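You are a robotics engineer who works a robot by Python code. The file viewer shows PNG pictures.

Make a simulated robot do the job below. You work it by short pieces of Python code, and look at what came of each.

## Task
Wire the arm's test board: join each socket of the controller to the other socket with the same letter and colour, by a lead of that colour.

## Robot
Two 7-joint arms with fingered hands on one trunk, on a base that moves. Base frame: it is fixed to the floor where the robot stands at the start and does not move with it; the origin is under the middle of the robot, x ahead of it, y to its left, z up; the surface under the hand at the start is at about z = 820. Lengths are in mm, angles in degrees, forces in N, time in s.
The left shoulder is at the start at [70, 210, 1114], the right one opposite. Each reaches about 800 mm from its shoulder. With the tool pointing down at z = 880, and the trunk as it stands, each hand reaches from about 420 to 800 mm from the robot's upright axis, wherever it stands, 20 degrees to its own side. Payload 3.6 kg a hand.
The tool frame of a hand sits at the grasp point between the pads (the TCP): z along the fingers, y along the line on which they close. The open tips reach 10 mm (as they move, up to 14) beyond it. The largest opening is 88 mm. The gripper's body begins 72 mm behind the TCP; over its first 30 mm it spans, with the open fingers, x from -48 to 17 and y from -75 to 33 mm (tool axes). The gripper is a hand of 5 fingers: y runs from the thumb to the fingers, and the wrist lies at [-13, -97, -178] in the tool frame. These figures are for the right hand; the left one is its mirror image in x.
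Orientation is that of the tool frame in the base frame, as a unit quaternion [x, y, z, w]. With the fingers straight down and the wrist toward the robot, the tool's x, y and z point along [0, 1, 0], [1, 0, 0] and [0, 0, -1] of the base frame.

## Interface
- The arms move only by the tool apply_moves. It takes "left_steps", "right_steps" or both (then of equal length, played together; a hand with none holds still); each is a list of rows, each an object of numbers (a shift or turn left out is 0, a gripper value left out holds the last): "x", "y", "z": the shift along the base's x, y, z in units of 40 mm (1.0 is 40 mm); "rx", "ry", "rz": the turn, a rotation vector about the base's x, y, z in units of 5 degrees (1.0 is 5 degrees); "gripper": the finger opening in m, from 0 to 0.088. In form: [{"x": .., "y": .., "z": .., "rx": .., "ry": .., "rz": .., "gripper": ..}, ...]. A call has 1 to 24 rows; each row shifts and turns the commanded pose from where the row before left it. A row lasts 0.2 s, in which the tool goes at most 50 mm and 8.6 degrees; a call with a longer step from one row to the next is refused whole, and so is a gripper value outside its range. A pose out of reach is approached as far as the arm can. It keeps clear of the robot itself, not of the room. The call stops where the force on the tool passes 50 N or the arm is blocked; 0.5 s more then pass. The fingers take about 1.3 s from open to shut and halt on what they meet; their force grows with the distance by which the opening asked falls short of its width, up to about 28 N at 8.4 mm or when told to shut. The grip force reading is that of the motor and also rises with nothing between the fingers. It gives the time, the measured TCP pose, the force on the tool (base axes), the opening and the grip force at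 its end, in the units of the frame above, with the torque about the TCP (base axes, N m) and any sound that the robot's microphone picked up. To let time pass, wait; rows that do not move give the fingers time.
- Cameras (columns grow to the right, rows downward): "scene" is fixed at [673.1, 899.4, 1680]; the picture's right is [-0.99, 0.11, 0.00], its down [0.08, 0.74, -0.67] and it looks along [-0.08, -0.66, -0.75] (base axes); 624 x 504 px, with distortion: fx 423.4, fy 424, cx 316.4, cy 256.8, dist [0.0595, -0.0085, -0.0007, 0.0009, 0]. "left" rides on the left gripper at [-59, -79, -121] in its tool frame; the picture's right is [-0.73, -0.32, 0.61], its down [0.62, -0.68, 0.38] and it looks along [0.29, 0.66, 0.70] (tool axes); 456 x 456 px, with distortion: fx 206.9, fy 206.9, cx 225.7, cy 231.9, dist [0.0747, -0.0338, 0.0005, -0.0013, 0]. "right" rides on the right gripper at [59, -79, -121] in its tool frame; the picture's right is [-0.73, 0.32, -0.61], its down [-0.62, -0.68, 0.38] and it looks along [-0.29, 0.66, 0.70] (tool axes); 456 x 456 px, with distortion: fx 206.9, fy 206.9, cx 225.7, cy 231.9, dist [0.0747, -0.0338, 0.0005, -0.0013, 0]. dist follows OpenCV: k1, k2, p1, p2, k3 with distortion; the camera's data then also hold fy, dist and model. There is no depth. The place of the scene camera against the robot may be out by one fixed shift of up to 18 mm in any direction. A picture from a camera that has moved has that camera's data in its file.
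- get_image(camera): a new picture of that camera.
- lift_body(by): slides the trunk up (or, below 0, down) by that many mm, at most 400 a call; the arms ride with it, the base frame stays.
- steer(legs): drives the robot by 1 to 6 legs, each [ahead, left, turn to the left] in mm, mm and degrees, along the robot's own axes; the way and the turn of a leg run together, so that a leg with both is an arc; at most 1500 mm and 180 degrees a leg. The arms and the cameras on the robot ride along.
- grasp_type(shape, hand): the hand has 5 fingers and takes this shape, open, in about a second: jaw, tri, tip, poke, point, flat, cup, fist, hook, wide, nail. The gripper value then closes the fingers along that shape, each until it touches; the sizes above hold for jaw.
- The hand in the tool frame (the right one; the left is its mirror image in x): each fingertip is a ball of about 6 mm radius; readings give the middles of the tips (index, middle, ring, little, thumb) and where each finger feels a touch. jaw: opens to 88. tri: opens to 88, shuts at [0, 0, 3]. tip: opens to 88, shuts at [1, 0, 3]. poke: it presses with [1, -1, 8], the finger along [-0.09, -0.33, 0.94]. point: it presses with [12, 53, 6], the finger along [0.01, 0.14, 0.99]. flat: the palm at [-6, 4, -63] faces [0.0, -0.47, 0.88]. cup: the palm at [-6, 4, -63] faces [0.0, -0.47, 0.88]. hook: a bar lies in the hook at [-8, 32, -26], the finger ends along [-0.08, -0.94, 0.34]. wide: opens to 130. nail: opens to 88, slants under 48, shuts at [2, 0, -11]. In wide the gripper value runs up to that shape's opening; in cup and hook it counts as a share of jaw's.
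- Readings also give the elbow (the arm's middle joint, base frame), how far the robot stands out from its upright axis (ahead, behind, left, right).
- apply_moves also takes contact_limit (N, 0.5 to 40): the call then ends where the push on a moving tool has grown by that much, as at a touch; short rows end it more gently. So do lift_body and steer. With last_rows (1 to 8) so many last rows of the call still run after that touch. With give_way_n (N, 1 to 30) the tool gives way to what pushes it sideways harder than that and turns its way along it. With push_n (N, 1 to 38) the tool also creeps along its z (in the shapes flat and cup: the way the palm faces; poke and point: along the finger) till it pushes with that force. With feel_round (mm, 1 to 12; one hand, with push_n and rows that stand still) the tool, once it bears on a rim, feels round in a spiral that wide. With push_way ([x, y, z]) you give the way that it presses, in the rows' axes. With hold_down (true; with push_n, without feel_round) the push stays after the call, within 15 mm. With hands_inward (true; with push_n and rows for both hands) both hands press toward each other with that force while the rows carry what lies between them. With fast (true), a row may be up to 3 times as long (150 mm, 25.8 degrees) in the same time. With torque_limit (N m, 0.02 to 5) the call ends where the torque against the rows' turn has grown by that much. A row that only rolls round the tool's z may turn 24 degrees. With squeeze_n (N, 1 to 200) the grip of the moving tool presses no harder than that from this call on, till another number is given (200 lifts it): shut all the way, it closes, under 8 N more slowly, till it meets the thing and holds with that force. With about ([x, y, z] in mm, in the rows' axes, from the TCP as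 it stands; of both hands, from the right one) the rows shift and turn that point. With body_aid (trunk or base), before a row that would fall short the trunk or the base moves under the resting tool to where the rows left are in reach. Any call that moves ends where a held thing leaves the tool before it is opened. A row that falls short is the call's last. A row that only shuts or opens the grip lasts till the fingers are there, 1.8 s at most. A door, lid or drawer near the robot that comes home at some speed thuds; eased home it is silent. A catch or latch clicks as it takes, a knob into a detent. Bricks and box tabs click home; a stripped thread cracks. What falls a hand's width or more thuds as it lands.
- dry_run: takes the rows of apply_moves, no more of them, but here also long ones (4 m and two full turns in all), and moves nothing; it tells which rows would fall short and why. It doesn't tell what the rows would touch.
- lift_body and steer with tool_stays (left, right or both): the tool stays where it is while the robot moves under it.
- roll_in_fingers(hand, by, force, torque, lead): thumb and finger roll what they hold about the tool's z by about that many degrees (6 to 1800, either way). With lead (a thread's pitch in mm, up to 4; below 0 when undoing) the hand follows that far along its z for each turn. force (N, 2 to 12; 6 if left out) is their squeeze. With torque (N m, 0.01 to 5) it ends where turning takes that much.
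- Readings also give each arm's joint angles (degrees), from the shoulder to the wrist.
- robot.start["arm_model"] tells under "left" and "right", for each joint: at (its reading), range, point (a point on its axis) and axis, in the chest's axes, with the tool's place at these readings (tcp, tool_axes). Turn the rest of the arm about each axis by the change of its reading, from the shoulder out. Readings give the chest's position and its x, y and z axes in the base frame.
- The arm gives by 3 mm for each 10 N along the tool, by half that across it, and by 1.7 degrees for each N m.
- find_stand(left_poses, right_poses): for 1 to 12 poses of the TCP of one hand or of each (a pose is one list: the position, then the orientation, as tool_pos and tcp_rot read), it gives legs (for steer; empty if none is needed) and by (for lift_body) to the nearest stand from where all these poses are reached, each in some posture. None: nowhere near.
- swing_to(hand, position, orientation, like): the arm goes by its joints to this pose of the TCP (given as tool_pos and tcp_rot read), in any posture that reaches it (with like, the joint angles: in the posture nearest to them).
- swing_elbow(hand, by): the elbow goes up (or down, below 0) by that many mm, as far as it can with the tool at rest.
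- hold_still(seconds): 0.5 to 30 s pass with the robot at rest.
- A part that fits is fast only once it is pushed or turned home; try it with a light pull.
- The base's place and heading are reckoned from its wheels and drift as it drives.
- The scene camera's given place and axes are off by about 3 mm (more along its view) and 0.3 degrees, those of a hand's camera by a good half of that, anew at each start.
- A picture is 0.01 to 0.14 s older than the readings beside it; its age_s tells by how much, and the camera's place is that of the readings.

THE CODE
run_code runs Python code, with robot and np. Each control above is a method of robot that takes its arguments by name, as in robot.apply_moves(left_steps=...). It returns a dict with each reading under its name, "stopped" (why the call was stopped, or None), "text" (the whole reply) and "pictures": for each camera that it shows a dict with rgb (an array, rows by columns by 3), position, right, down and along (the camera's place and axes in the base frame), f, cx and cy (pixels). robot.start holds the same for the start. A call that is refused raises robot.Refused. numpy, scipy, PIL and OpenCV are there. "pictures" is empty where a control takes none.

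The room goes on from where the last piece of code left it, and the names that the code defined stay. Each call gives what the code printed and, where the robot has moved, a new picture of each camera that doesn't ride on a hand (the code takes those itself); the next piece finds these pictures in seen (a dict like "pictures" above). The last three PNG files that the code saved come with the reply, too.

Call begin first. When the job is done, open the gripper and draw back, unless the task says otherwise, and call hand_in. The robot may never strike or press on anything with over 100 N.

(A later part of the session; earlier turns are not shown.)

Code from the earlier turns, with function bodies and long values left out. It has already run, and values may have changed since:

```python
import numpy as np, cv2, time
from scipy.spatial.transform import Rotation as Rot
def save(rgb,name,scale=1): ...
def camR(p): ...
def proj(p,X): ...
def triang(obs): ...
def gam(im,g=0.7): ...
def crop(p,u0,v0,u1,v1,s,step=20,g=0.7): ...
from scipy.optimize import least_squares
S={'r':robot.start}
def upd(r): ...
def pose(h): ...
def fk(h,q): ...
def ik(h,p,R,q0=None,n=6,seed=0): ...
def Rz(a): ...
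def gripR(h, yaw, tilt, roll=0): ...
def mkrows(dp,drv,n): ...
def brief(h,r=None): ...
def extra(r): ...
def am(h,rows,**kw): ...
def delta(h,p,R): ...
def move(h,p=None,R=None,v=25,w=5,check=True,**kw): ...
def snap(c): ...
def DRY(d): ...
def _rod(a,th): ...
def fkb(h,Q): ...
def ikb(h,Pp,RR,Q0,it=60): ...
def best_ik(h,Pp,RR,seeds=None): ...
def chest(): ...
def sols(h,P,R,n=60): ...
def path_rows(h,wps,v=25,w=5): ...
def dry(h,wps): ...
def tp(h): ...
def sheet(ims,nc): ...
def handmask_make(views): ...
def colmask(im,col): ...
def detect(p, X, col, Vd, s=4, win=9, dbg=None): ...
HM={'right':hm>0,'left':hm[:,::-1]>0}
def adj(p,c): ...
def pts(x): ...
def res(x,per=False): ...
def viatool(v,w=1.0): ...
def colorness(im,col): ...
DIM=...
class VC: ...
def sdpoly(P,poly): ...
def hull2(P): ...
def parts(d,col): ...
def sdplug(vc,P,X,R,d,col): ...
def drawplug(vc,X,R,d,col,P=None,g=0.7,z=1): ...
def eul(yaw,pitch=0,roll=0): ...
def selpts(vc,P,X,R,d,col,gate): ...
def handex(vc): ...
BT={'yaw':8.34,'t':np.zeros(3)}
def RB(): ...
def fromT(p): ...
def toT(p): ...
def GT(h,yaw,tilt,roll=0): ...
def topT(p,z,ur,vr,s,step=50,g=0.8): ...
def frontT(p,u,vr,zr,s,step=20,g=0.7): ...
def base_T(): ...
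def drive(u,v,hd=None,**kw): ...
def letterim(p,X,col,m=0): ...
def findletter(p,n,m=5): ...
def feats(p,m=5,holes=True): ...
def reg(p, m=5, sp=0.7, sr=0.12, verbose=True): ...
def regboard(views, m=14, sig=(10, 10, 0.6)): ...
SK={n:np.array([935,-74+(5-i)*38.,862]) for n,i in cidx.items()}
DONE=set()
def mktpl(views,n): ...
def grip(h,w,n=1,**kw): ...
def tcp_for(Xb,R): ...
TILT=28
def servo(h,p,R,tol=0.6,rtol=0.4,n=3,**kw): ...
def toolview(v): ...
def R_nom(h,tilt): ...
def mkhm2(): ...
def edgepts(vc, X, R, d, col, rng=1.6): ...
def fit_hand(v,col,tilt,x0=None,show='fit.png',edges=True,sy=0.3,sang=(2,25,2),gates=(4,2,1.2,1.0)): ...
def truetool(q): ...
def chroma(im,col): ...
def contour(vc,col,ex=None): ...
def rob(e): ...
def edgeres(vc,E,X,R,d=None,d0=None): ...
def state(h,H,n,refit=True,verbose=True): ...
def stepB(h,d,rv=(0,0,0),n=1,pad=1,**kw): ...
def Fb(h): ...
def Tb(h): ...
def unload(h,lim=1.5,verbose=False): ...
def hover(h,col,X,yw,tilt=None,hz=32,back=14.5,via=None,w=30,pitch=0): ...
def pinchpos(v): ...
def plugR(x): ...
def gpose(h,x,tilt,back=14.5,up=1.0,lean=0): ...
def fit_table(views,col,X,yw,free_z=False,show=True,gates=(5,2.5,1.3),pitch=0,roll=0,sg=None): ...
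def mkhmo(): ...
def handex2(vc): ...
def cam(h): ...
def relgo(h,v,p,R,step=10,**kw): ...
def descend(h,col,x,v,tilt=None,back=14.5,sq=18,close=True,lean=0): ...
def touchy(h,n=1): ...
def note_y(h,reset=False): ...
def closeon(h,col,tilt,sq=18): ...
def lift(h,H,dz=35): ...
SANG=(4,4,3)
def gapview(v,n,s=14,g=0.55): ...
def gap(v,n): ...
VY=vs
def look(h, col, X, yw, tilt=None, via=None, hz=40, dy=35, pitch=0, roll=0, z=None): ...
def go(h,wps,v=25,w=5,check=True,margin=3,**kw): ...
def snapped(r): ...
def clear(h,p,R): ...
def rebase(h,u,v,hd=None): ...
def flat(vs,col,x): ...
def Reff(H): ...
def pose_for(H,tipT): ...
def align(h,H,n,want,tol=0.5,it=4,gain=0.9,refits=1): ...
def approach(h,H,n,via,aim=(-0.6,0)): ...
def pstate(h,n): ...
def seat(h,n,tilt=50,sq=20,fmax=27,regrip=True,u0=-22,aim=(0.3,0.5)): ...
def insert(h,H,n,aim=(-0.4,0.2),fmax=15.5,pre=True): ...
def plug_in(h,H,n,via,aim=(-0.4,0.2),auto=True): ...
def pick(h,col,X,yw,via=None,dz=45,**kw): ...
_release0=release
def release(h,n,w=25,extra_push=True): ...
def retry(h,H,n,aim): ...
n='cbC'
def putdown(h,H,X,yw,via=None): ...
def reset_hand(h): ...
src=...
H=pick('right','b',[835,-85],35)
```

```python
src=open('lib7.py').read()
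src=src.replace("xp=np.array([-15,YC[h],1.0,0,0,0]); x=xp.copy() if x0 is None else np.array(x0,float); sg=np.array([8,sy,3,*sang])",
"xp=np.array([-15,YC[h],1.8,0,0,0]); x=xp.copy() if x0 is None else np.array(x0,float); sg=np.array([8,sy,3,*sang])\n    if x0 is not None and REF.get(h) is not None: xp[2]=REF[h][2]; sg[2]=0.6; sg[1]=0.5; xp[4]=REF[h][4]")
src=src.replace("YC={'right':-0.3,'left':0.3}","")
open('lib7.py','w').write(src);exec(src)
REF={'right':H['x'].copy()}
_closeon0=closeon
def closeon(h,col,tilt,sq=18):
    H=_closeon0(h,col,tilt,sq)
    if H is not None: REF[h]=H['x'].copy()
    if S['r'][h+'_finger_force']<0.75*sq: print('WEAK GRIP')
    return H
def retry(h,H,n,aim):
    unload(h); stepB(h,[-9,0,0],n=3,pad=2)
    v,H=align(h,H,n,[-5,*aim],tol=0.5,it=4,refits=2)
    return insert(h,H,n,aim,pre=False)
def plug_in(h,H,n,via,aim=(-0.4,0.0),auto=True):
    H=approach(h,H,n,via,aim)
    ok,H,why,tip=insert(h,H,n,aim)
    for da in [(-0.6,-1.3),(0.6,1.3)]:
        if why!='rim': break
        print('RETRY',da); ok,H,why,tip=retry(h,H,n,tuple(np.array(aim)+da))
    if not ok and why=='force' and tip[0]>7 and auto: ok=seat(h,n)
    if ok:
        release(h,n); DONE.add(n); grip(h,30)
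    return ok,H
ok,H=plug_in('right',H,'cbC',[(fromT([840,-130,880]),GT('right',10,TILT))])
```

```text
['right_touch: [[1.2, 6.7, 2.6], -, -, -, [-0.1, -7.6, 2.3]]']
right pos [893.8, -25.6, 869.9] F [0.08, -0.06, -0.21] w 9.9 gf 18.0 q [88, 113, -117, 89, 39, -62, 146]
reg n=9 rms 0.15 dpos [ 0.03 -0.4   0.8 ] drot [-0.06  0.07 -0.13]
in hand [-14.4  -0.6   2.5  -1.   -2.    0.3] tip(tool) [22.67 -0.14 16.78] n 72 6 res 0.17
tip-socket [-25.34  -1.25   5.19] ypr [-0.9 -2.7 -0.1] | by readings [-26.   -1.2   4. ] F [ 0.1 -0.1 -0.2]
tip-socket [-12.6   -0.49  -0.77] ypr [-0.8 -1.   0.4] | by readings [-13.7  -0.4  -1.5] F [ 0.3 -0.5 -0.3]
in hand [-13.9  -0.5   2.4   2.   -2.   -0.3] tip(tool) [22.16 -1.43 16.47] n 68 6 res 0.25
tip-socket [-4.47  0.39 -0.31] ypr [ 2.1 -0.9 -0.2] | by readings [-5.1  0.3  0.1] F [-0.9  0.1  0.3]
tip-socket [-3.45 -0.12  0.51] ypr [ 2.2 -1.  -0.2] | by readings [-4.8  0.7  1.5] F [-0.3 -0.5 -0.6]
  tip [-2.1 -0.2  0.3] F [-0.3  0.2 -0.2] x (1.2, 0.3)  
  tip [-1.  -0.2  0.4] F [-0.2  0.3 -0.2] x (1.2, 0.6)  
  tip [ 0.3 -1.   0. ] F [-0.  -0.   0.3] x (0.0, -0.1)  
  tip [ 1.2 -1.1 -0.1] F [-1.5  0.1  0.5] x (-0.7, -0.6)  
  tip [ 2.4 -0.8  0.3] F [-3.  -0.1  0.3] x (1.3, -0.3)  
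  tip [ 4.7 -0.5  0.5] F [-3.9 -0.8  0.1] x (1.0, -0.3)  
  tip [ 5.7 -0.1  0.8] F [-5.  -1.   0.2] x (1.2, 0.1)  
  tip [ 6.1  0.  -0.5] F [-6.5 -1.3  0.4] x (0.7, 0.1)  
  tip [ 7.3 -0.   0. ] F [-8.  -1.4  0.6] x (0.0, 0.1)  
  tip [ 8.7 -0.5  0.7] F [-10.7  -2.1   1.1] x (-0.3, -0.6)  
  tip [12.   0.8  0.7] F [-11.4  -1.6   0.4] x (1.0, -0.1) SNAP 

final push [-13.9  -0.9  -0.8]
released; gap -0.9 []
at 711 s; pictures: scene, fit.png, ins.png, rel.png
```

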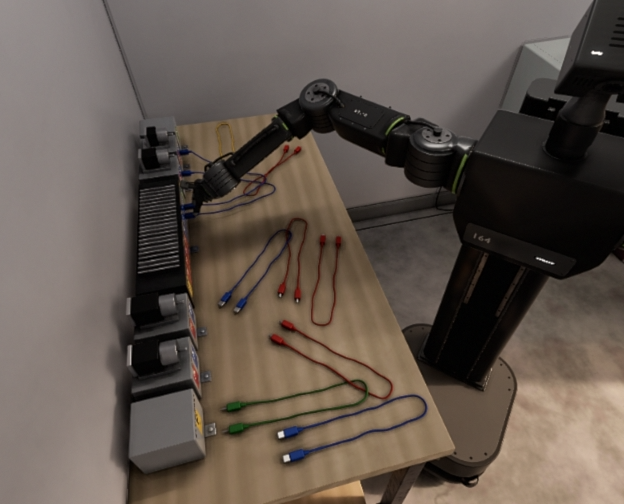

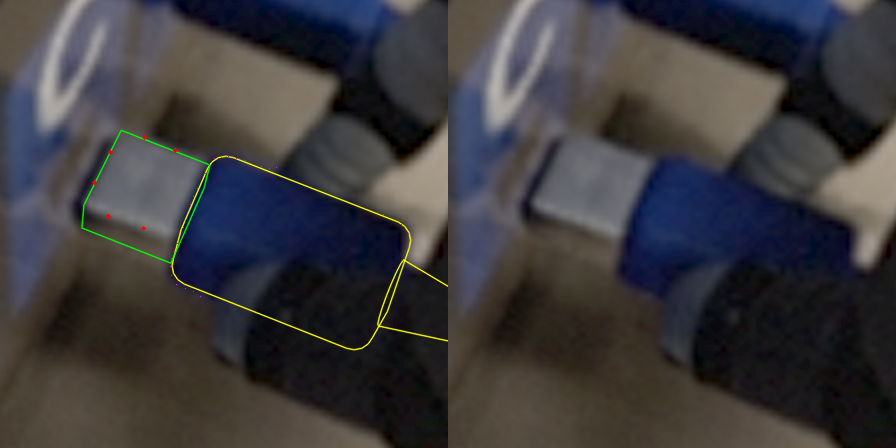

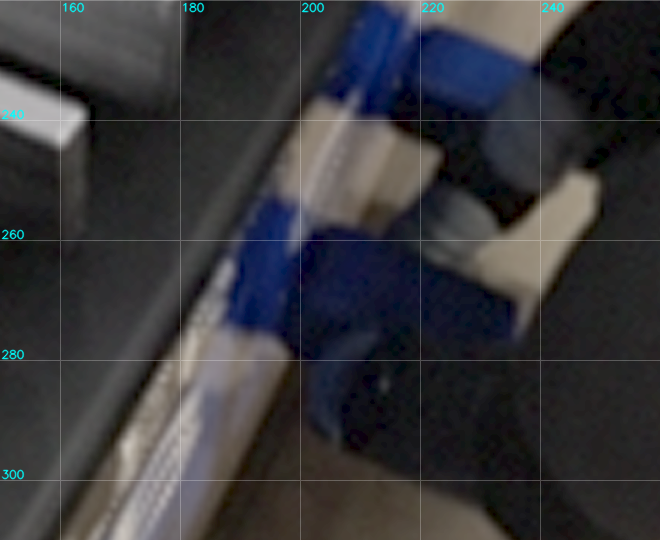

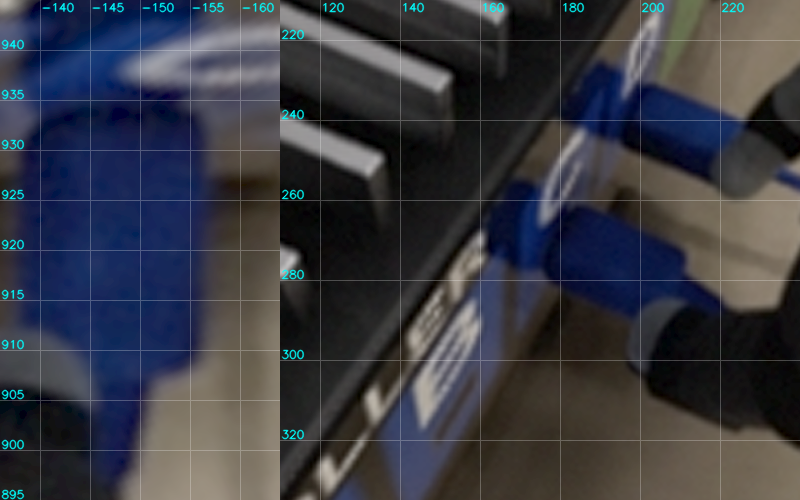

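```python
go('right',[(fromT([850,-140,910]),GT('right',15,TILT)),(fromT([820,-60,915]),GT('right',45,TILT))])
va=rebase('right',195,355)
save(topT(va,826,(600,940),(-130,300),2.5,20),'a.png')
vs,x=look('right','b',[866,137],56)
vs=regboard(vs)
for n in ['crA','cyP']:
    for v in vs:
        d=detect(v,fromT(SK[n]),n[1],RB()[:,1]); print(n,d and (d['off'].round(2),round(d['area'])))
```

```text
base [196.  355.5  44.5] None []
board shift [-0.69  0.36  0.08] n [11] rms 0.08 view corr [[0.1, -0.2, -0.3]]
plug [866.9 146.5 827.3  49.2   0.   -0. ] n [198] res 0.12
plug [867.2 146.3 826.9  49.5  -1.2   1.1] n [216, 199] res 0.24
board shift [ 0.19 -0.05 -0.06] n [12, 12] rms 0.10 view corr [[-0.2, -0.2, -0.4], [0.4, -0.5, -0.7]]
crA (array([-0.1 , -0.09]), 38)
crA (array([-0.14, -0.09]), 37)
cyP (array([-0.05, -0.04]), 44)
cyP (array([-0.06, -0.02]), 42)
at 725 s; pictures: scene, a.png, cam.png, tab.png
```

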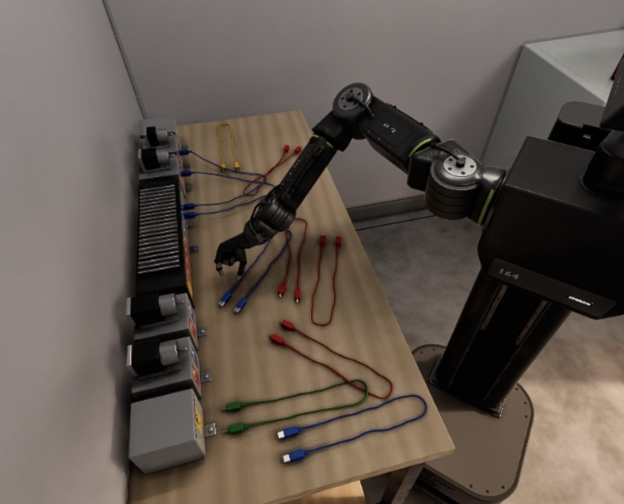

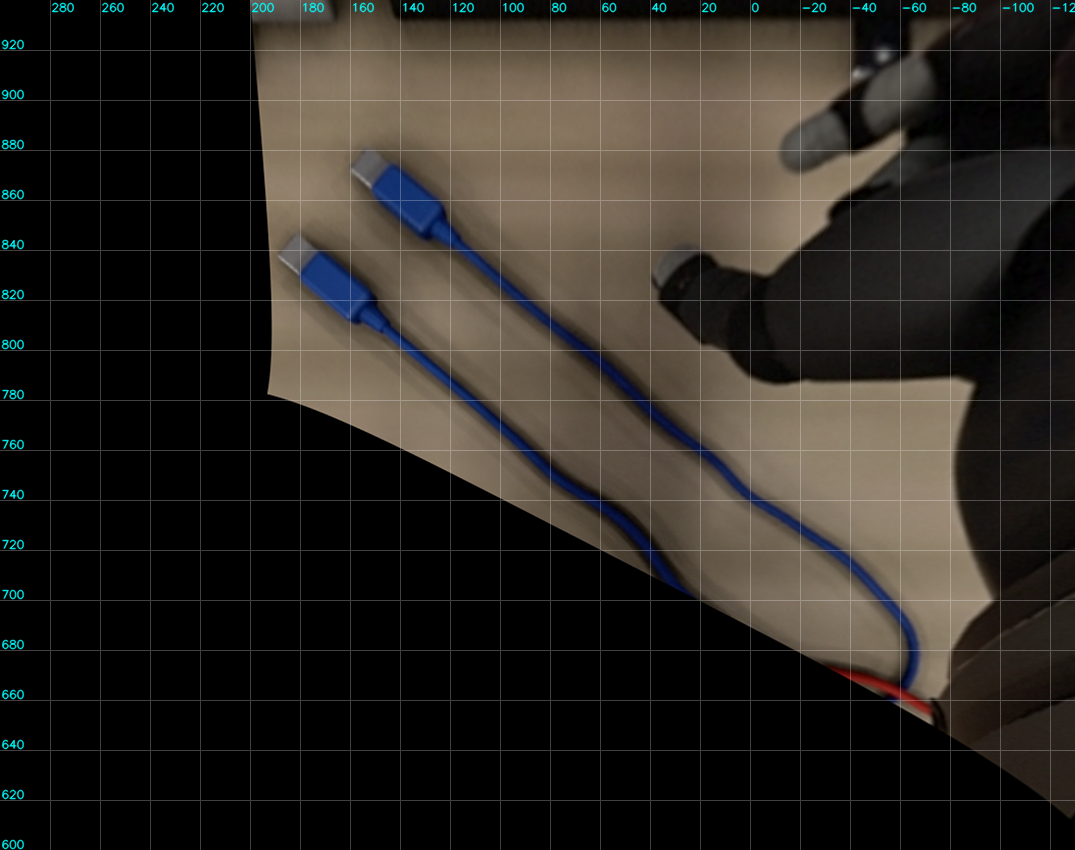

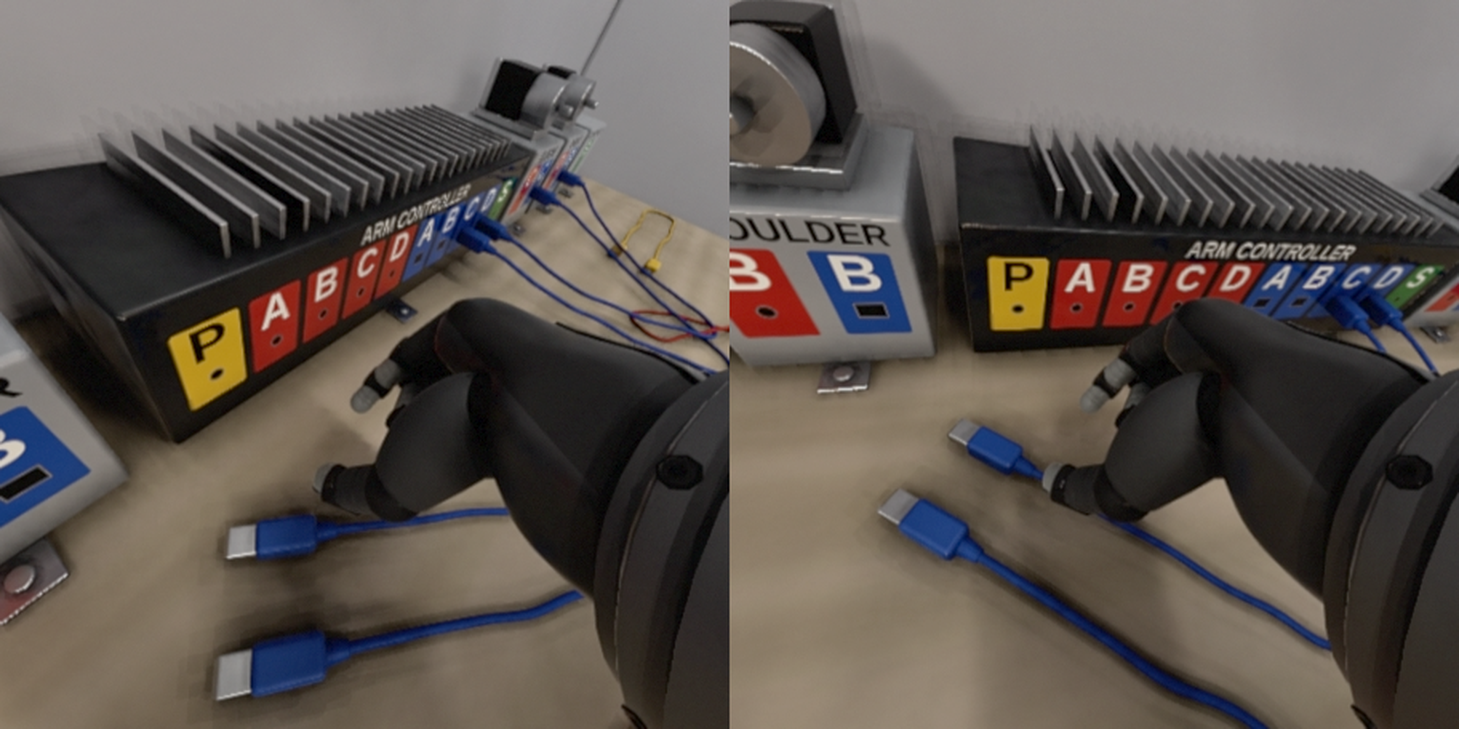

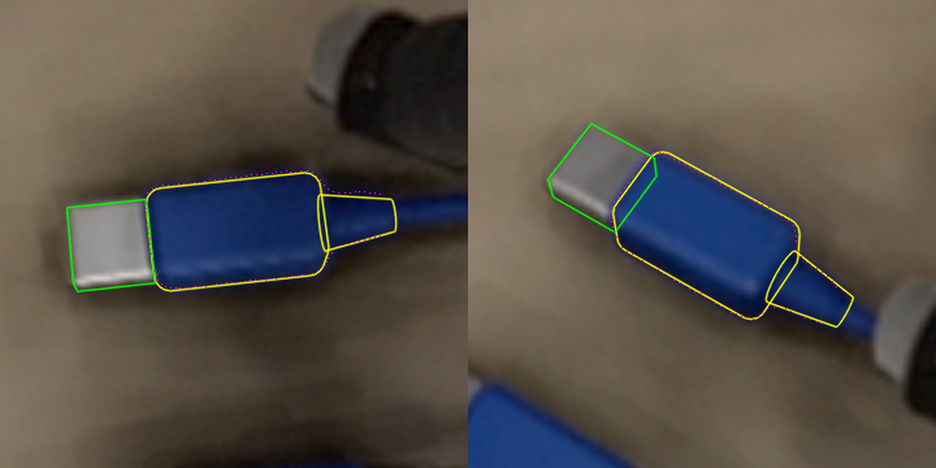

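```python
for n in ['crA','cyP','crB']: mktpl(vs,n)
d=detect(vs[1],fromT(SK['ubB']),'b',RB()[:,1]);print(d and d['off'])
mktpl(vs[1:],'ubB')
x=flat(vs,'b',x)
H=descend('right','b',x,vs[1]);H=lift('right',H,45)
assert S['r']['right_finger_force']>14
ok,H=plug_in('right',H,'cbB',[(fromT([835,0,885]),GT('right',20,TILT)),(fromT([845,-95,880]),GT('right',5,TILT))])
```

```text
crA [-0.1  -0.09] 38
crA [-0.14 -0.09] 37
cyP [-0.05 -0.04] 44
cyP [-0.06 -0.02] 42
crB [-0.32 -0.17] 37
crB [-0.21 -0.15] 36
[-0.03  0.18]
ubB [-0.03  0.18] 114
plug [867.3 146.5 827.5  49.3   0.   -0. ] n [198] res 0.13
plug [866.7 146.3 827.5  50.2   0.1   0. ] n [127] res 0.18
down [857.2 133.1 832.1] err [-0.8  1.  -0.5] [ 0.2 -0.2  0.8] w 31.9
right pos [828.0, 252.6, 831.8] F [-0.18, -0.11, -0.2] w 12.6 gf 18.2 q [92, 114, -128, 108, 18, -41, 134] ['right_touch: [[0.7, 8.4, 3.3], -, -, -, [0.7, -6.4, 2.0]]']
in hand [-15.    0.7   3.5   2.3   0.6   0.6] tip(tool) [22.11 -0.44 18.98] n 68 6 res 0.14
[855.3 133.  877.8] [ 0.1  0.4 -0.6] gf 17.7 ['right_touch: [[0.1, 8.3, 1.6], -, -, -, [-0.1, -7.0, 1.0]]']
in hand [-15.1   0.5   3.6   1.2   0.9   0.8] tip(tool) [22.01 -0.17 19.24] n 70 7 res 0.17
['right_touch: [[0.1, 7.0, 2.2], -, -, -, [-0.1, -8.1, 2.3]]']
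right pos [888.2, 14.2, 868.8] F [0.23, 0.21, 0.14] w 12.3 gf 18.1 q [98, 115, -123, 79, 40, -55, 136]
reg n=9 rms 0.16 dpos [-0.4   0.5  -0.09] drot [0.07 0.24 0.02]
in hand [-14.6   0.2   3.5   1.9  -2.   -0.6] tip(tool) [22.39 -0.69 17.79] n 74 6 res 0.22
tip-socket [-24.84   2.13   1.4 ] ypr [ 2.2 -2.4 -0.7] | by readings [-25.    1.1   1.8] F [0.3 0.2 0.1]
tip-socket [-13.55  -0.6   -0.45] ypr [ 2.2 -1.2 -0.3] | by readings [-14.2  -0.8  -0.1] F [ 0.3 -0.1 -0.2]
tip-socket [-11.37  -0.58   0.08] ypr [ 2.2 -1.2 -0.4] | by readings [-11.    0.1  -0.7] F [-0.2 -1.3 -1. ]
in hand [-14.9  -0.2   3.2  -0.6  -1.2  -1.2] tip(tool) [22.56  0.13 17.93] n 77 6 res 0.24
tip-socket [-3.38 -0.61  0.89] ypr [-0.4 -0.4 -0.9] | by readings [-3.7 -0.4  1. ] F [-0.8 -0.4  0.4]
tip-socket [-4.26 -1.12 -0.3 ] ypr [-0.4 -0.4 -0.9] | by readings [-4.7 -2.  -0.1] F [-0.1 -0.1  0.1]
tip-socket [-3.76 -0.04 -0.54] ypr [-0.4 -0.4 -0.9] | by readings [-3.4 -0.1  0.4] F [ 0.3  0.3 -0.1]
  tip [-2.5 -0.1  0.5] F [-0.4 -0.   0.2] x (-1.1, 0.0)  
  tip [-1.3 -0.8 -0.6] F [-0.1 -0.3  0.1] x (0.0, 0.9)  
  tip [-0.1 -0.1  0.2] F [-0.4 -0.3 -0.6] x (0.7, 1.2)  
  tip [ 0.9 -0.2 -0.1] F [-1.4 -0.9 -0.3] x (0.9, 0.7)  
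  tip [ 2.1 -1.   0.2] F [-2.9 -0.9 -0.1] x (0.0, 0.3)  
  tip [ 3.2 -1.8  0.4] F [-3.7 -0.3  0.4] x (0.2, -1.3)  
  tip [ 5.6 -0.9  0.6] F [-3.9 -0.9 -0.1] x (0.4, 1.0)  
  tip [ 6.8 -1.4  0.9] F [-6.  -0.9  0.1] x (0.2, -0.3)  
  tip [ 7.5 -1.3  0.5] F [-7.7 -1.3  0.7] x (0.7, -0.6)  
  tip [ 8.4 -0.9  1. ] F [-9.9 -1.7  0.7] x (0.2, 0.5)  
  tip [ 9.5 -1.   0.7] F [-12.1  -1.7   1.2] x (-0.1, -0.5)  
  tip [12.6 -0.5  0.3] F [-10.9  -0.1   0.4] x (1.1, 0.8) SNAP 

final push [-15.2   0.9   0.9]
released; gap -0.9 []
at 788 s; pictures: scene, fit.png, ins.png, rel.png
```

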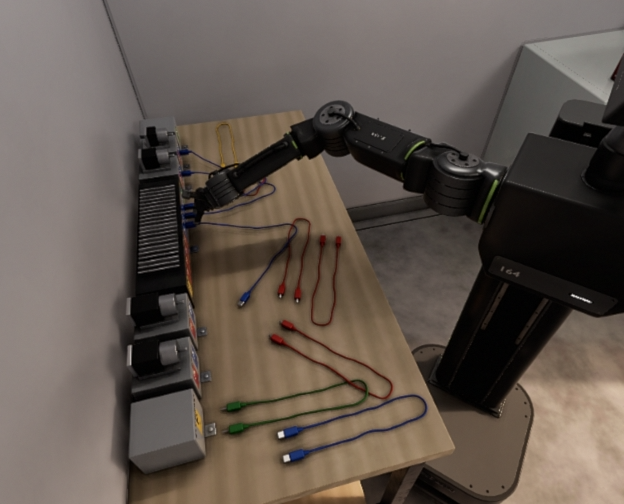

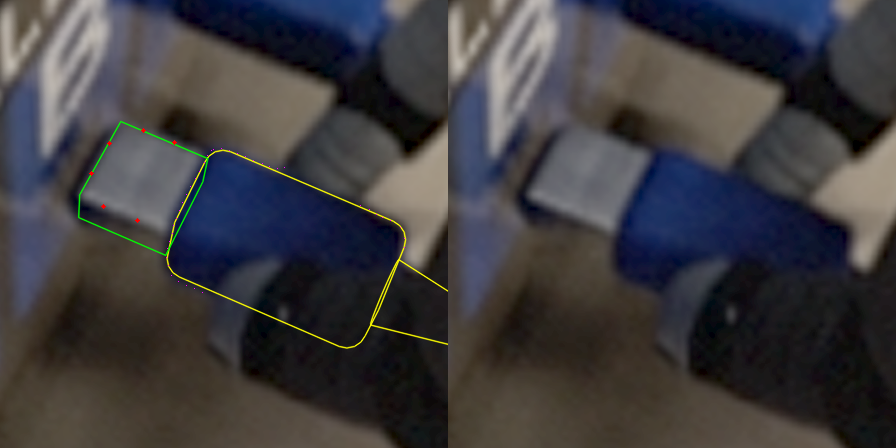

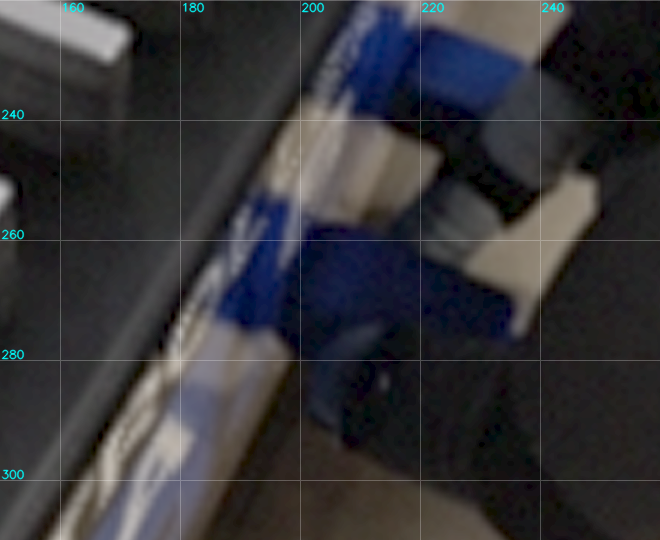

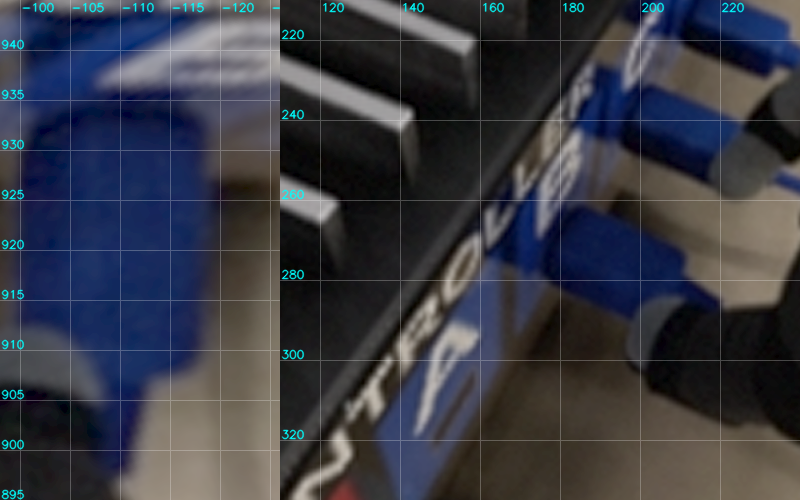

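```python
go('right',[(fromT([850,-100,915]),GT('right',15,TILT)),(fromT([835,-60,925]),GT('right',45,TILT))])
drive(160,365)
va=rebase('right',160,610)
print(tp('right'),brief('right'))
save(topT(va,826,(600,940),(-50,400),2.5,20),'a.png')
go('right',[(fromT([825,260,900]),GT('right',50,TILT))]);am('right',[{}]);vb=cam('right')
save(sheet([gam(v['rgb'],0.7) for v in [va,vb]],2),'cam.png',1.6)
vs=regboard([va,vb])
for n in ['ubB','urB','ubA','urA','uyP']:
    for v in vs:
        d=detect(v,fromT(SK[n]),n[1],RB()[:,1]); print(n,d and (d['off'].round(2),round(d['area'])))
```

```text
base [158.1 365.   44.9] None []
base [156.8 614.2  45.2] None []
board shift [-1.72  2.99  0.26] n [10] rms 0.15 view corr [[-0.1, 0.4, 0.5]]
[800.4 197.7 925.6] right pos [760.4, 311.3, 925.6] F [0.03, -0.06, -0.02] w 29.6 gf 0.1 q [78, 132, -108, 94, 65, -22, 84]
board shift [ 0.86  0.05 -0.06] n [10, 9] rms 0.16 view corr [[-0.2, 0.0, 0.8], [0.0, 0.6, -0.1]]
ubB (array([-0.21,  0.05]), 124)
ubB (array([-0.16, -0.  ]), 119)
urB (array([-0.43,  0.03]), 37)
urB (array([-0.47, -0.  ]), 31)
ubA (array([0.16, 0.09]), 127)
ubA (array([0.15, 0.15]), 112)
urA None
urA (array([-0.06,  0.05]), 38)
uyP None
uyP None
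at 801 s; pictures: scene, a.png, cam.png
```

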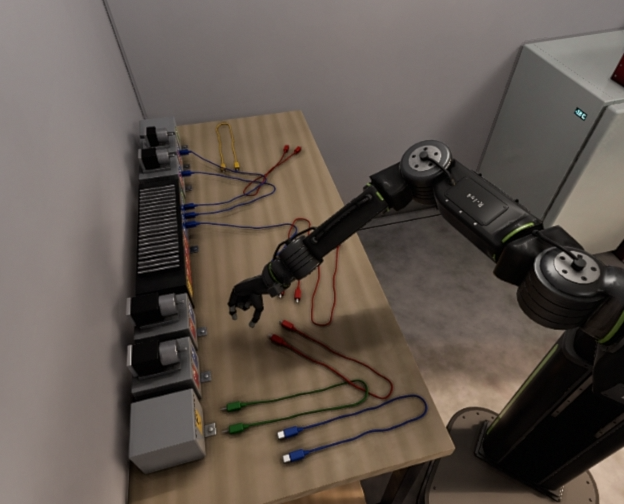

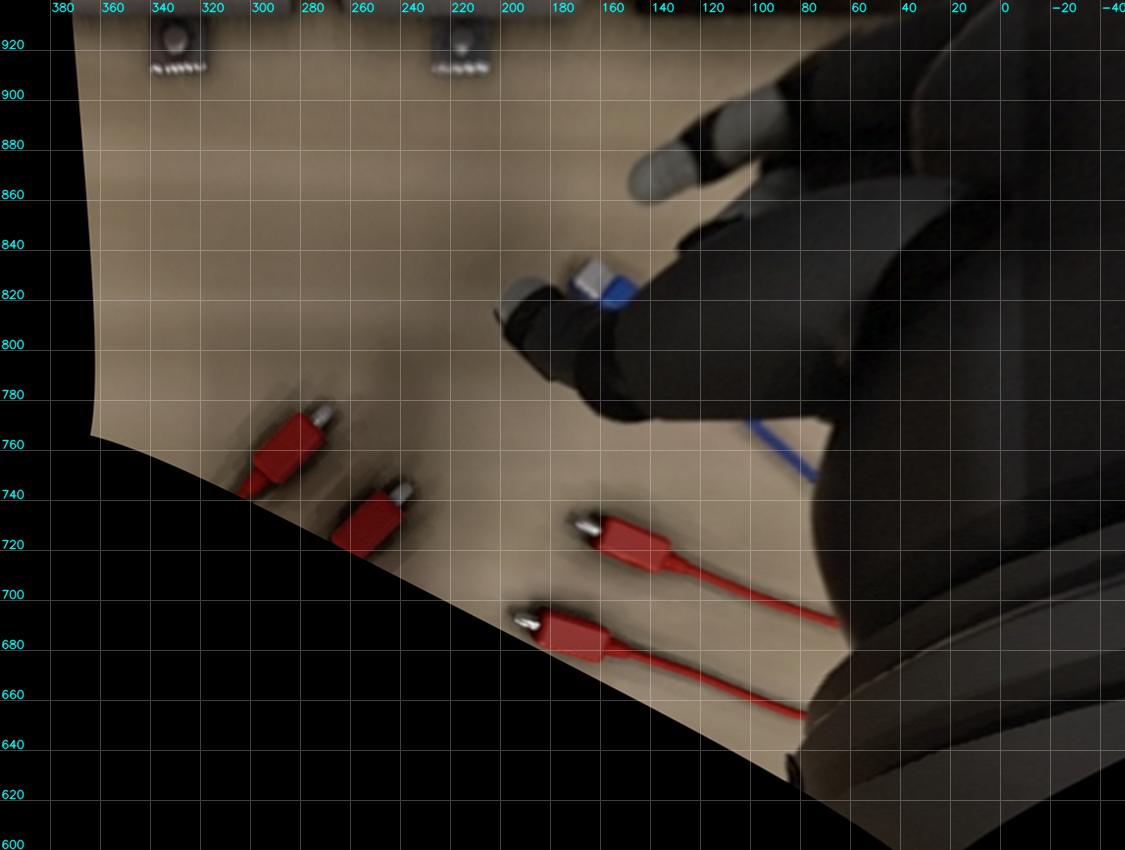

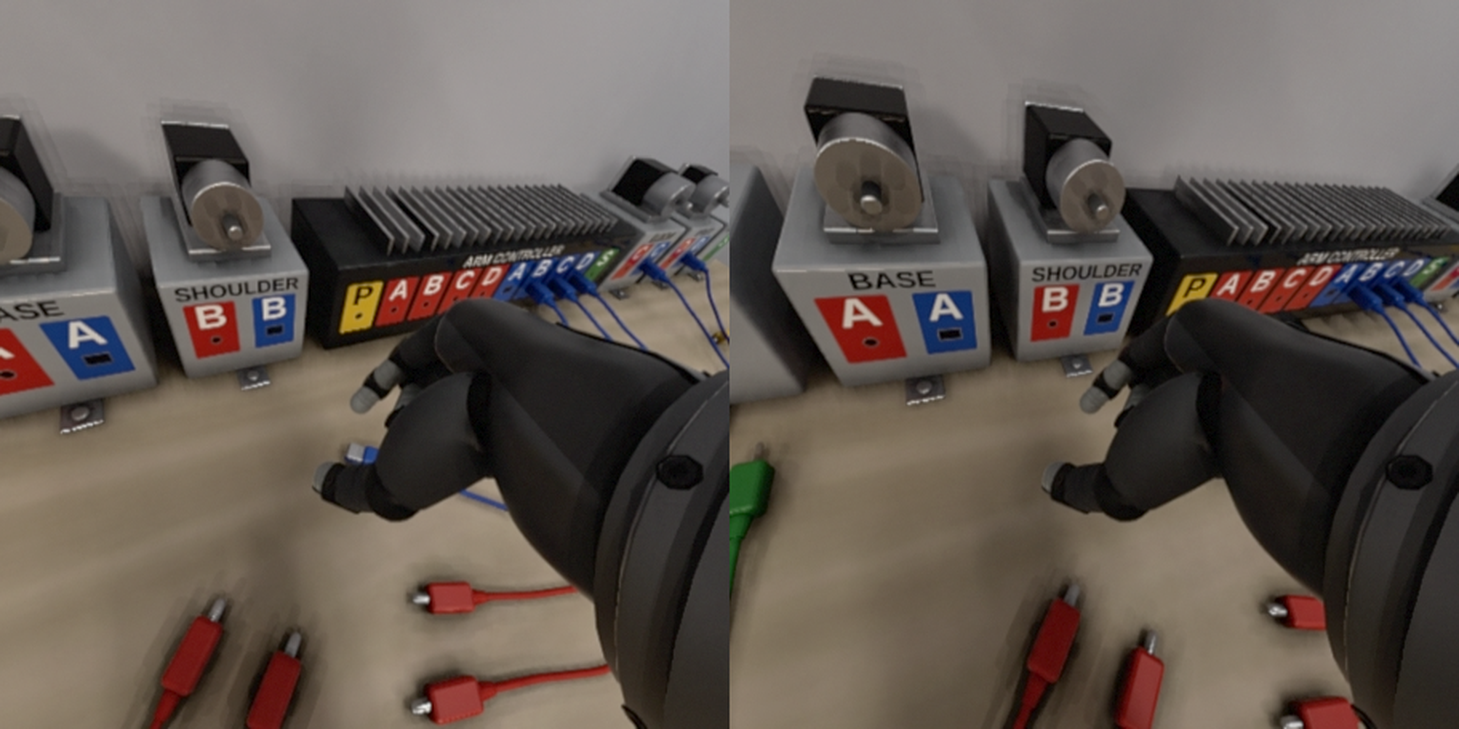

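```python
for n in ['ubB','urB','ubA']: mktpl(vs,n)
mktpl(vs[1:],'urA')
VR=list(vs)
vs,x=look('right','b',[823,157],52); VR+=[reg(v) for v in vs]
x=flat(vs,'b',x)
H=descend('right','b',x,vs[1]);H=lift('right',H,40)
assert S['r']['right_finger_force']>14
ok,H=plug_in('right',H,'ubB',[(fromT([845,180,875]),GT('right',15,TILT))])
```

```text
ubB [-0.21  0.05] 124
ubB [-0.16 -0.  ] 119
urB [-0.43  0.03] 37
urB [-0.47 -0.  ] 31
ubA [0.16 0.09] 127
ubA [0.15 0.15] 112
urA [-0.06  0.05] 38
plug [823.3 159.7 827.3  50.2   0.    0. ] n [205] res 0.12
plug [822.6 159.8 828.6  49.7   2.    2.4] n [188, 204] res 0.15
reg n=11 rms 0.08 dpos [-0.53 -0.95  0.28] drot [-0.02 -0.01 -0.  ]
reg n=15 rms 0.09 dpos [-0.95 -0.64 -0.13] drot [ 0.03 -0.09  0.06]
plug [823.2 159.7 827.5  50.2   0.    0. ] n [204] res 0.12
plug [823.2 159.4 827.5  50.9   0.1   0.1] n [124] res 0.15
down [812.4 146.5 832.2] err [ 1.   0.6 -0.4] [ 0.6  0.9 -0.6] w 29.6
right pos [780.7, 262.8, 832.1] F [0.02, -0.06, 0.08] w 7.8 gf 17.6 q [108, 128, -128, 66, 104, -19, 23] ['right_touch: [[1.0, 6.3, 3.4], -, -, -, [0.8, -8.9, 1.6]]']
in hand [-15.9  -1.6   2.2   1.5   0.2  -0.5] tip(tool) [23.45 -2.25 18.15] n 96 6 res 0.20
[813.  145.2 872.4] [ 0.1  0.6 -0.7] gf 18.1 ['right_touch: [[0.6, 6.0, 2.6], -, -, -, [-0.2, -9.5, 2.0]]']
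in hand [-15.9  -1.7   2.2   1.3   0.6   0.7] tip(tool) [23.4  -2.32 18.32] n 92 6 res 0.15
['right_touch: [[1.1, 6.3, 2.9], -, -, -, [0.4, -9.2, 2.1]]']
right pos [841.0, 316.0, 869.2] F [0.14, -0.4, 0.05] w 7.7 gf 18.0 q [107, 110, -130, 77, 38, -61, 138]
reg n=8 rms 0.11 dpos [-1.98 -0.11  0.13] drot [-0.07  0.   -0.  ]
board shift [ 2.27  0.19 -0.05] n [8] rms 0.10 view corr [[0.0, -0.1, -0.2]]
in hand [-15.9  -1.7   2.2   1.5  -1.2   2.6] tip(tool) [23.89 -2.53 17.45] n 91 8 res 0.16
tip-socket [-27.8   -0.23   3.35] ypr [ 1.4 -1.8  2.2] | by readings [-27.9  -0.4   3.2] F [ 0.1 -0.4  0. ]
tip-socket [-14.29   0.45  -0.11] ypr [ 1.4 -1.8  2.2] | by readings [-14.6   0.8  -0.9] F [-0.1 -1.2  0.7]
tip-socket [-11.81  -0.05  -0.55] ypr [ 1.4 -1.8  2.2] | by readings [-12.6   0.3  -0.2] F [-0.8  0.   0.5]
in hand [-16.   -1.8   2.2   1.2  -2.4   2.7] tip(tool) [24.32 -2.49 17.03] n 94 6 res 0.21
tip-socket [-3.05 -0.33 -0.66] ypr [ 1.2 -2.9  2.3] | by readings [-3.8  0.7 -0.8] F [-0.2  0.3  0. ]
tip-socket [-4.27 -1.23 -0.24] ypr [ 1.2 -1.1  1.4] | by readings [-4.3 -0.9 -0. ] F [ 0.3  0.6 -0.1]
tip-socket [-4.4  -0.73  0.13] ypr [ 1.2 -1.1  1.4] | by readings [-4.5 -0.4  0.3] F [-0.9  0.6 -0.5]
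  tip [-2.7  0.1  0.6] F [ 0.1 -0.3 -0.3] x (0.9, -0.4)  
  tip [-1.8 -0.6  2.2] F [-0.3 -0.   0. ] x (0.7, 1.2)  
  tip [-0.7 -2.8 -0.1] F [-0.4 -0.3 -0.2] x (1.5, 1.2)  
  tip [-0.1 -1.7  0.1] F [-1.6 -0.5  0. ] x (0.7, -0.8)  
  tip [ 2.2 -1.7  0.7] F [-2.7 -1.5  0.2] x (1.3, -0.7)  
  tip [ 3.7 -2.  -1. ] F [-4.1 -0.4  0.3] x (1.1, 0.1)  
  tip [ 5.5 -0.7 -1. ] F [-3.8 -0.2  0.5] x (1.6, 1.2)  
  tip [ 6.9 -0.5  0.2] F [-6.  -0.4  0.4] x (0.5, -0.4)  
no features
  tip [ 6.2 -0.4  1.1] F [-7.9 -0.6 -0.2] x (0.0, 0.1)  
  tip [ 8.7 -0.6  1.6] F [-10.   -1.1   0.2] x (0.3, -1.2)  
no features
  tip [ 8.5 -0.1  0.6] F [-12.9  -1.7   0.8] x (0.2, -1.1)  
  tip [10.1 -0.1  2.4] F [-15.   -0.9   0.5] x (-0.1, -1.0)  
no features
  tip [12.1  1.   0.3] F [-16.3   0.2   0.6] x (0.4, -0.2) SNAP 

final push [-16.3   0.2   0.6]
released; gap -0.9 []
at 861 s; pictures: scene, fit.png, ins.png, rel.png
```

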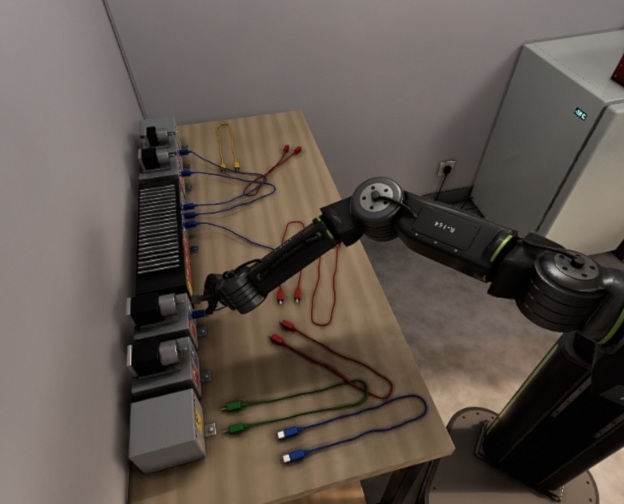

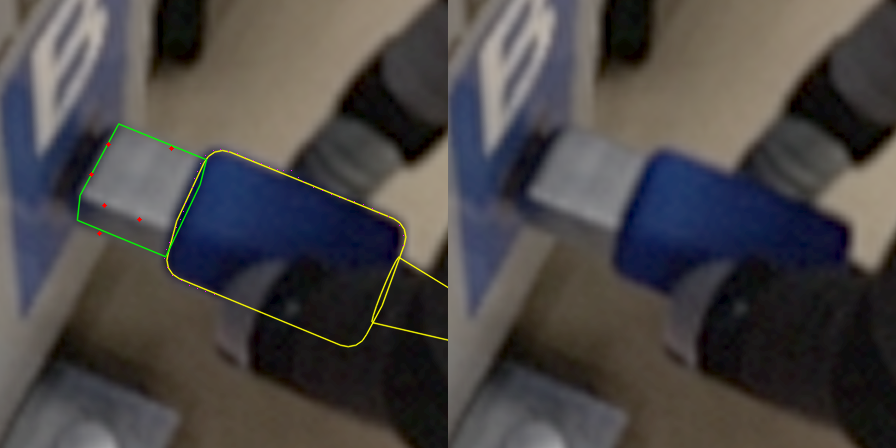

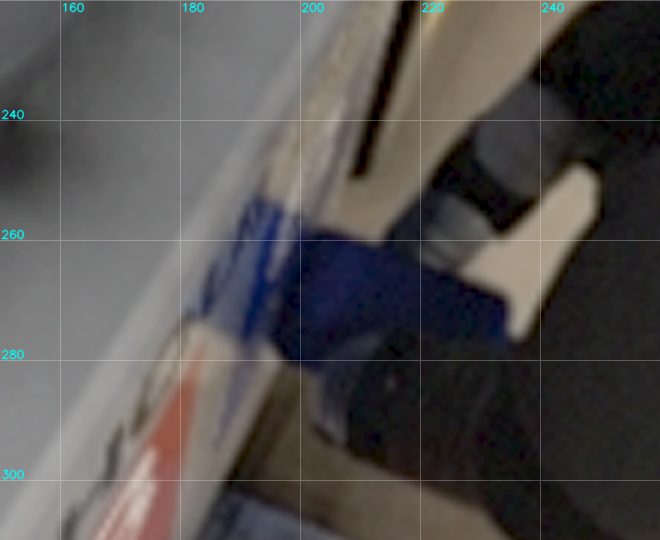

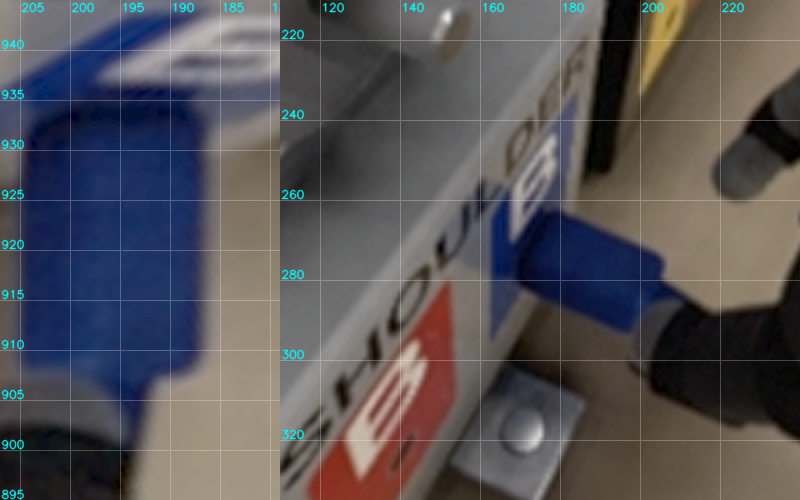

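```python
def fitdims(col,views,init,show='a.png'):
    data=[]
    for j,(X,yw) in enumerate(init):
        for k,v in enumerate(views):
            Xb=fromT(X);R=eul(yw+BT['yaw'])
            uv=proj(v,[Xb+R[:,0]*12,Xb-R[:,0]*25])
            if uv.min()<3 or uv.max()>452 or HM['right'][uv[:,1].astype(int),uv[:,0].astype(int)].any(): continue
            vc=VC(v,Xb-R[:,0]*10); data.append((j,k,vc,contour(vc,col,handex(vc))))
    keys=['L','W','H','rr']; m=len(init)
    x=np.r_[[DIM[col][k] for k in keys],np.concatenate([list(X)+[yw] for X,yw in init]),np.zeros(2*len(data))].astype(float); xp=x.copy()
    def unp(x,j,i):
        d=dict(DIM[col]);d.update(zip(keys,x[:4]));y=x[4+4*j:8+4*j];o=x[4+4*m+2*i:6+4*m+2*i]
        return fromT(y[:3])+o@data[i][2].R[:2],eul(y[3]+BT['yaw']),d
    for gate in [5,2.5,1.2]:
        sel=[selpts(vc,P,*unp(x,j,i),col,gate)[::2] for i,(j,k,vc,P) in enumerate(data)]
        def f(x):
            o=[x[4+4*m:]/0.5,(x[:4]-xp[:4])/1.0,(x[6:4+4*m:4]-827.3)/0.7]
            for i,((j,k,vc,_),P) in enumerate(zip(data,sel)):
                if len(P): o.append(0.5*rob(sdplug(vc,P,*unp(x,j,i),col)/0.3))
            return np.concatenate(o)
        x=least_squares(f,x,max_nfev=8).x
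    print(dict(zip(keys,x[:4].round(2).tolist())),x[4:4+4*m].reshape(-1,4))
    save(sheet([drawplug(vc,*unp(x,j,i),col,P) for i,((j,k,vc,_),P) in enumerate(zip(data,sel))][:10],5),show)
    return dict(zip(keys,x[:4].round(2).tolist()))
dr=fitdims('r',VR,[([726,161,827.3],72),([688,185,827.3],74),([768,276,827.3],-45),([737,243,827.3],-47)])
dy=fitdims('y',VY,[([810,-376,827.3],88),([765,-376,827.3],88)],'b.png')
```

```text
{'L': 28.02, 'W': 14.96, 'H': 11.59, 'rr': 3.51} [[725.06 160.8  827.52  67.3 ]
 [687.64 184.82 826.83  73.33]
 [767.66 273.03 827.82 -44.98]
 [736.49 241.59 827.68 -45.93]]
{'L': 28.77, 'W': 15.29, 'H': 12.78, 'rr': 4.08} [[ 805.63 -390.28  827.46   87.97]
 [ 761.47 -389.02  827.59   88.42]]
at 861 s; pictures: a.png, b.png
```

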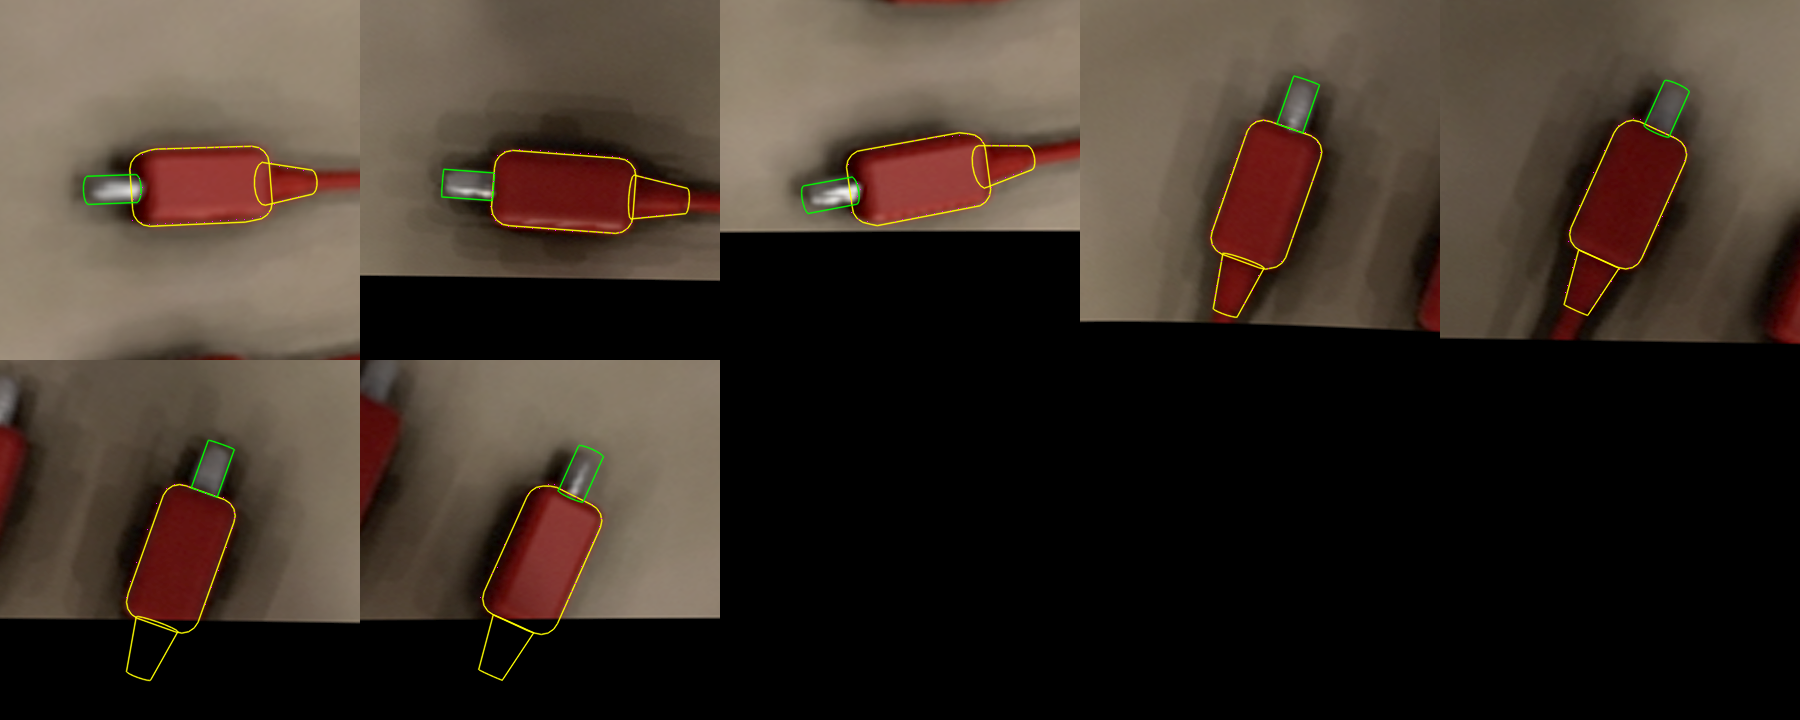

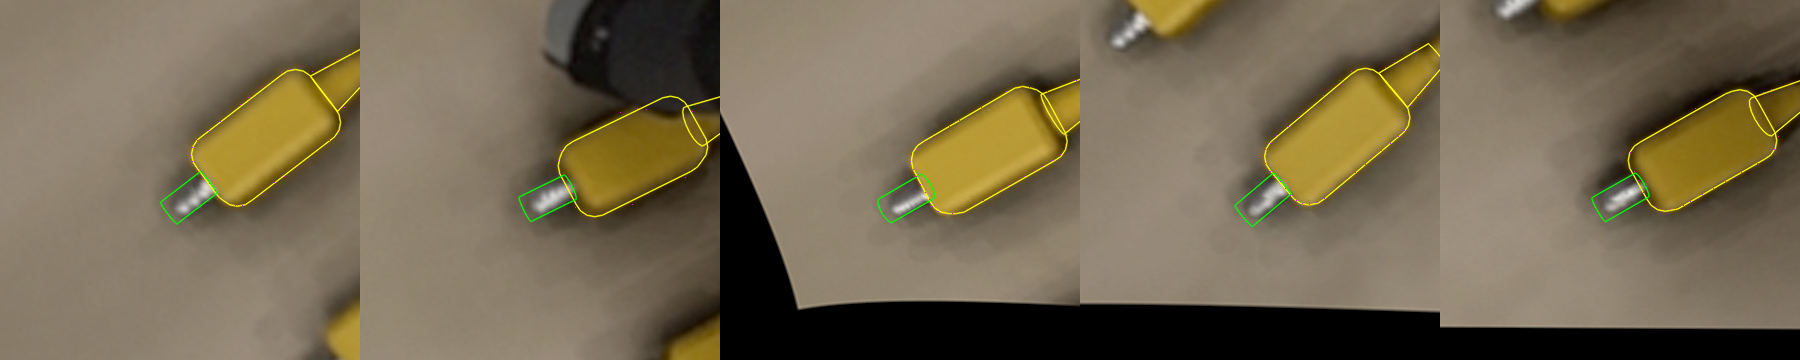

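```python
DIM['r'].update(L=28,W=15,H=12.6,rr=3.5,Lt=9.5);DIM['y'].update(L=28.5,W=15.2,H=12.9,rr=3.8,Lt=9.5);DIM['g'].update(L=28,W=15,H=12.6,rr=3.3)
src=open('lib7.py').read().replace("if edges and it>=2:","if edges and col=='b' and it>=2:")
open('lib7.py','w').write(src);exec(src)
OFF={'right':np.zeros(3),'left':np.zeros(3)}
def reg2(h):
    v=cam(h); q=dict(v); q['position']=v['position']+OFF[h]
    F=feats(q,4); n=len(F)
    if n<2: return q
    q2=reg(q,m=4,sp=0.7 if n>=7 else 0.35,sr=0.12 if n>=7 else 0.07,verbose=False)
    d=q2['position']-q['position']
    if n<7 and np.linalg.norm(d)>1.6: return q
    if n>=7: OFF[h]=OFF[h]+0.35*d
    return q2
_regboard0=regboard
def regboard(*a,**k):
    for h in OFF: OFF[h]=np.zeros(3)
    return _regboard0(*a,**k)
def state(h,H,n,refit=True,verbose=True):
    v=reg2(h)
    if refit:
        H2=fit_hand(v,H['col'],H['tilt'],x0=H['x'],sang=SANG,gates=(2.5,1.5,1.2,1.0))
        if H2 is not None: H=H2
    p,R=truetool(v)
    tip=toT(p+R@H['tip'])-SK[n]; Rp=RB().T@R@H['R']; ang=Rot.from_matrix(Rp).as_euler('ZYX',degrees=True)
    if verbose: print('tip-socket',tip.round(2),'ypr',ang.round(1),'F',Fb(h))
    return v,H,tip,Rp,p,R
def pstate(h,n):
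    v=reg2(h); return v,pinchpos(v)-SK[n]
vs,x=look('right','r',[688,185],73,via=[(fromT([830,200,915]),GT('right',20,TILT))]);print(brief('right'))
save(topT(seen['scene'],824,(460,940),(-700,650),1.3,50),'b.png')
```

```text
plug [688.4 184.7 827.3  71.9   0.    0. ] n [196] res 0.13
plug [688.3 185.  827.   71.8   1.4   3.9] n [139, 195] res 0.25
right pos [645.4, 234.9, 870.0] F [-0.22, -0.32, 0.3] w 28.0 gf 0.1 q [62, 130, -133, 78, 38, 36, 101]
at 871 s; pictures: scene, cam.png, tab.png, b.png
```

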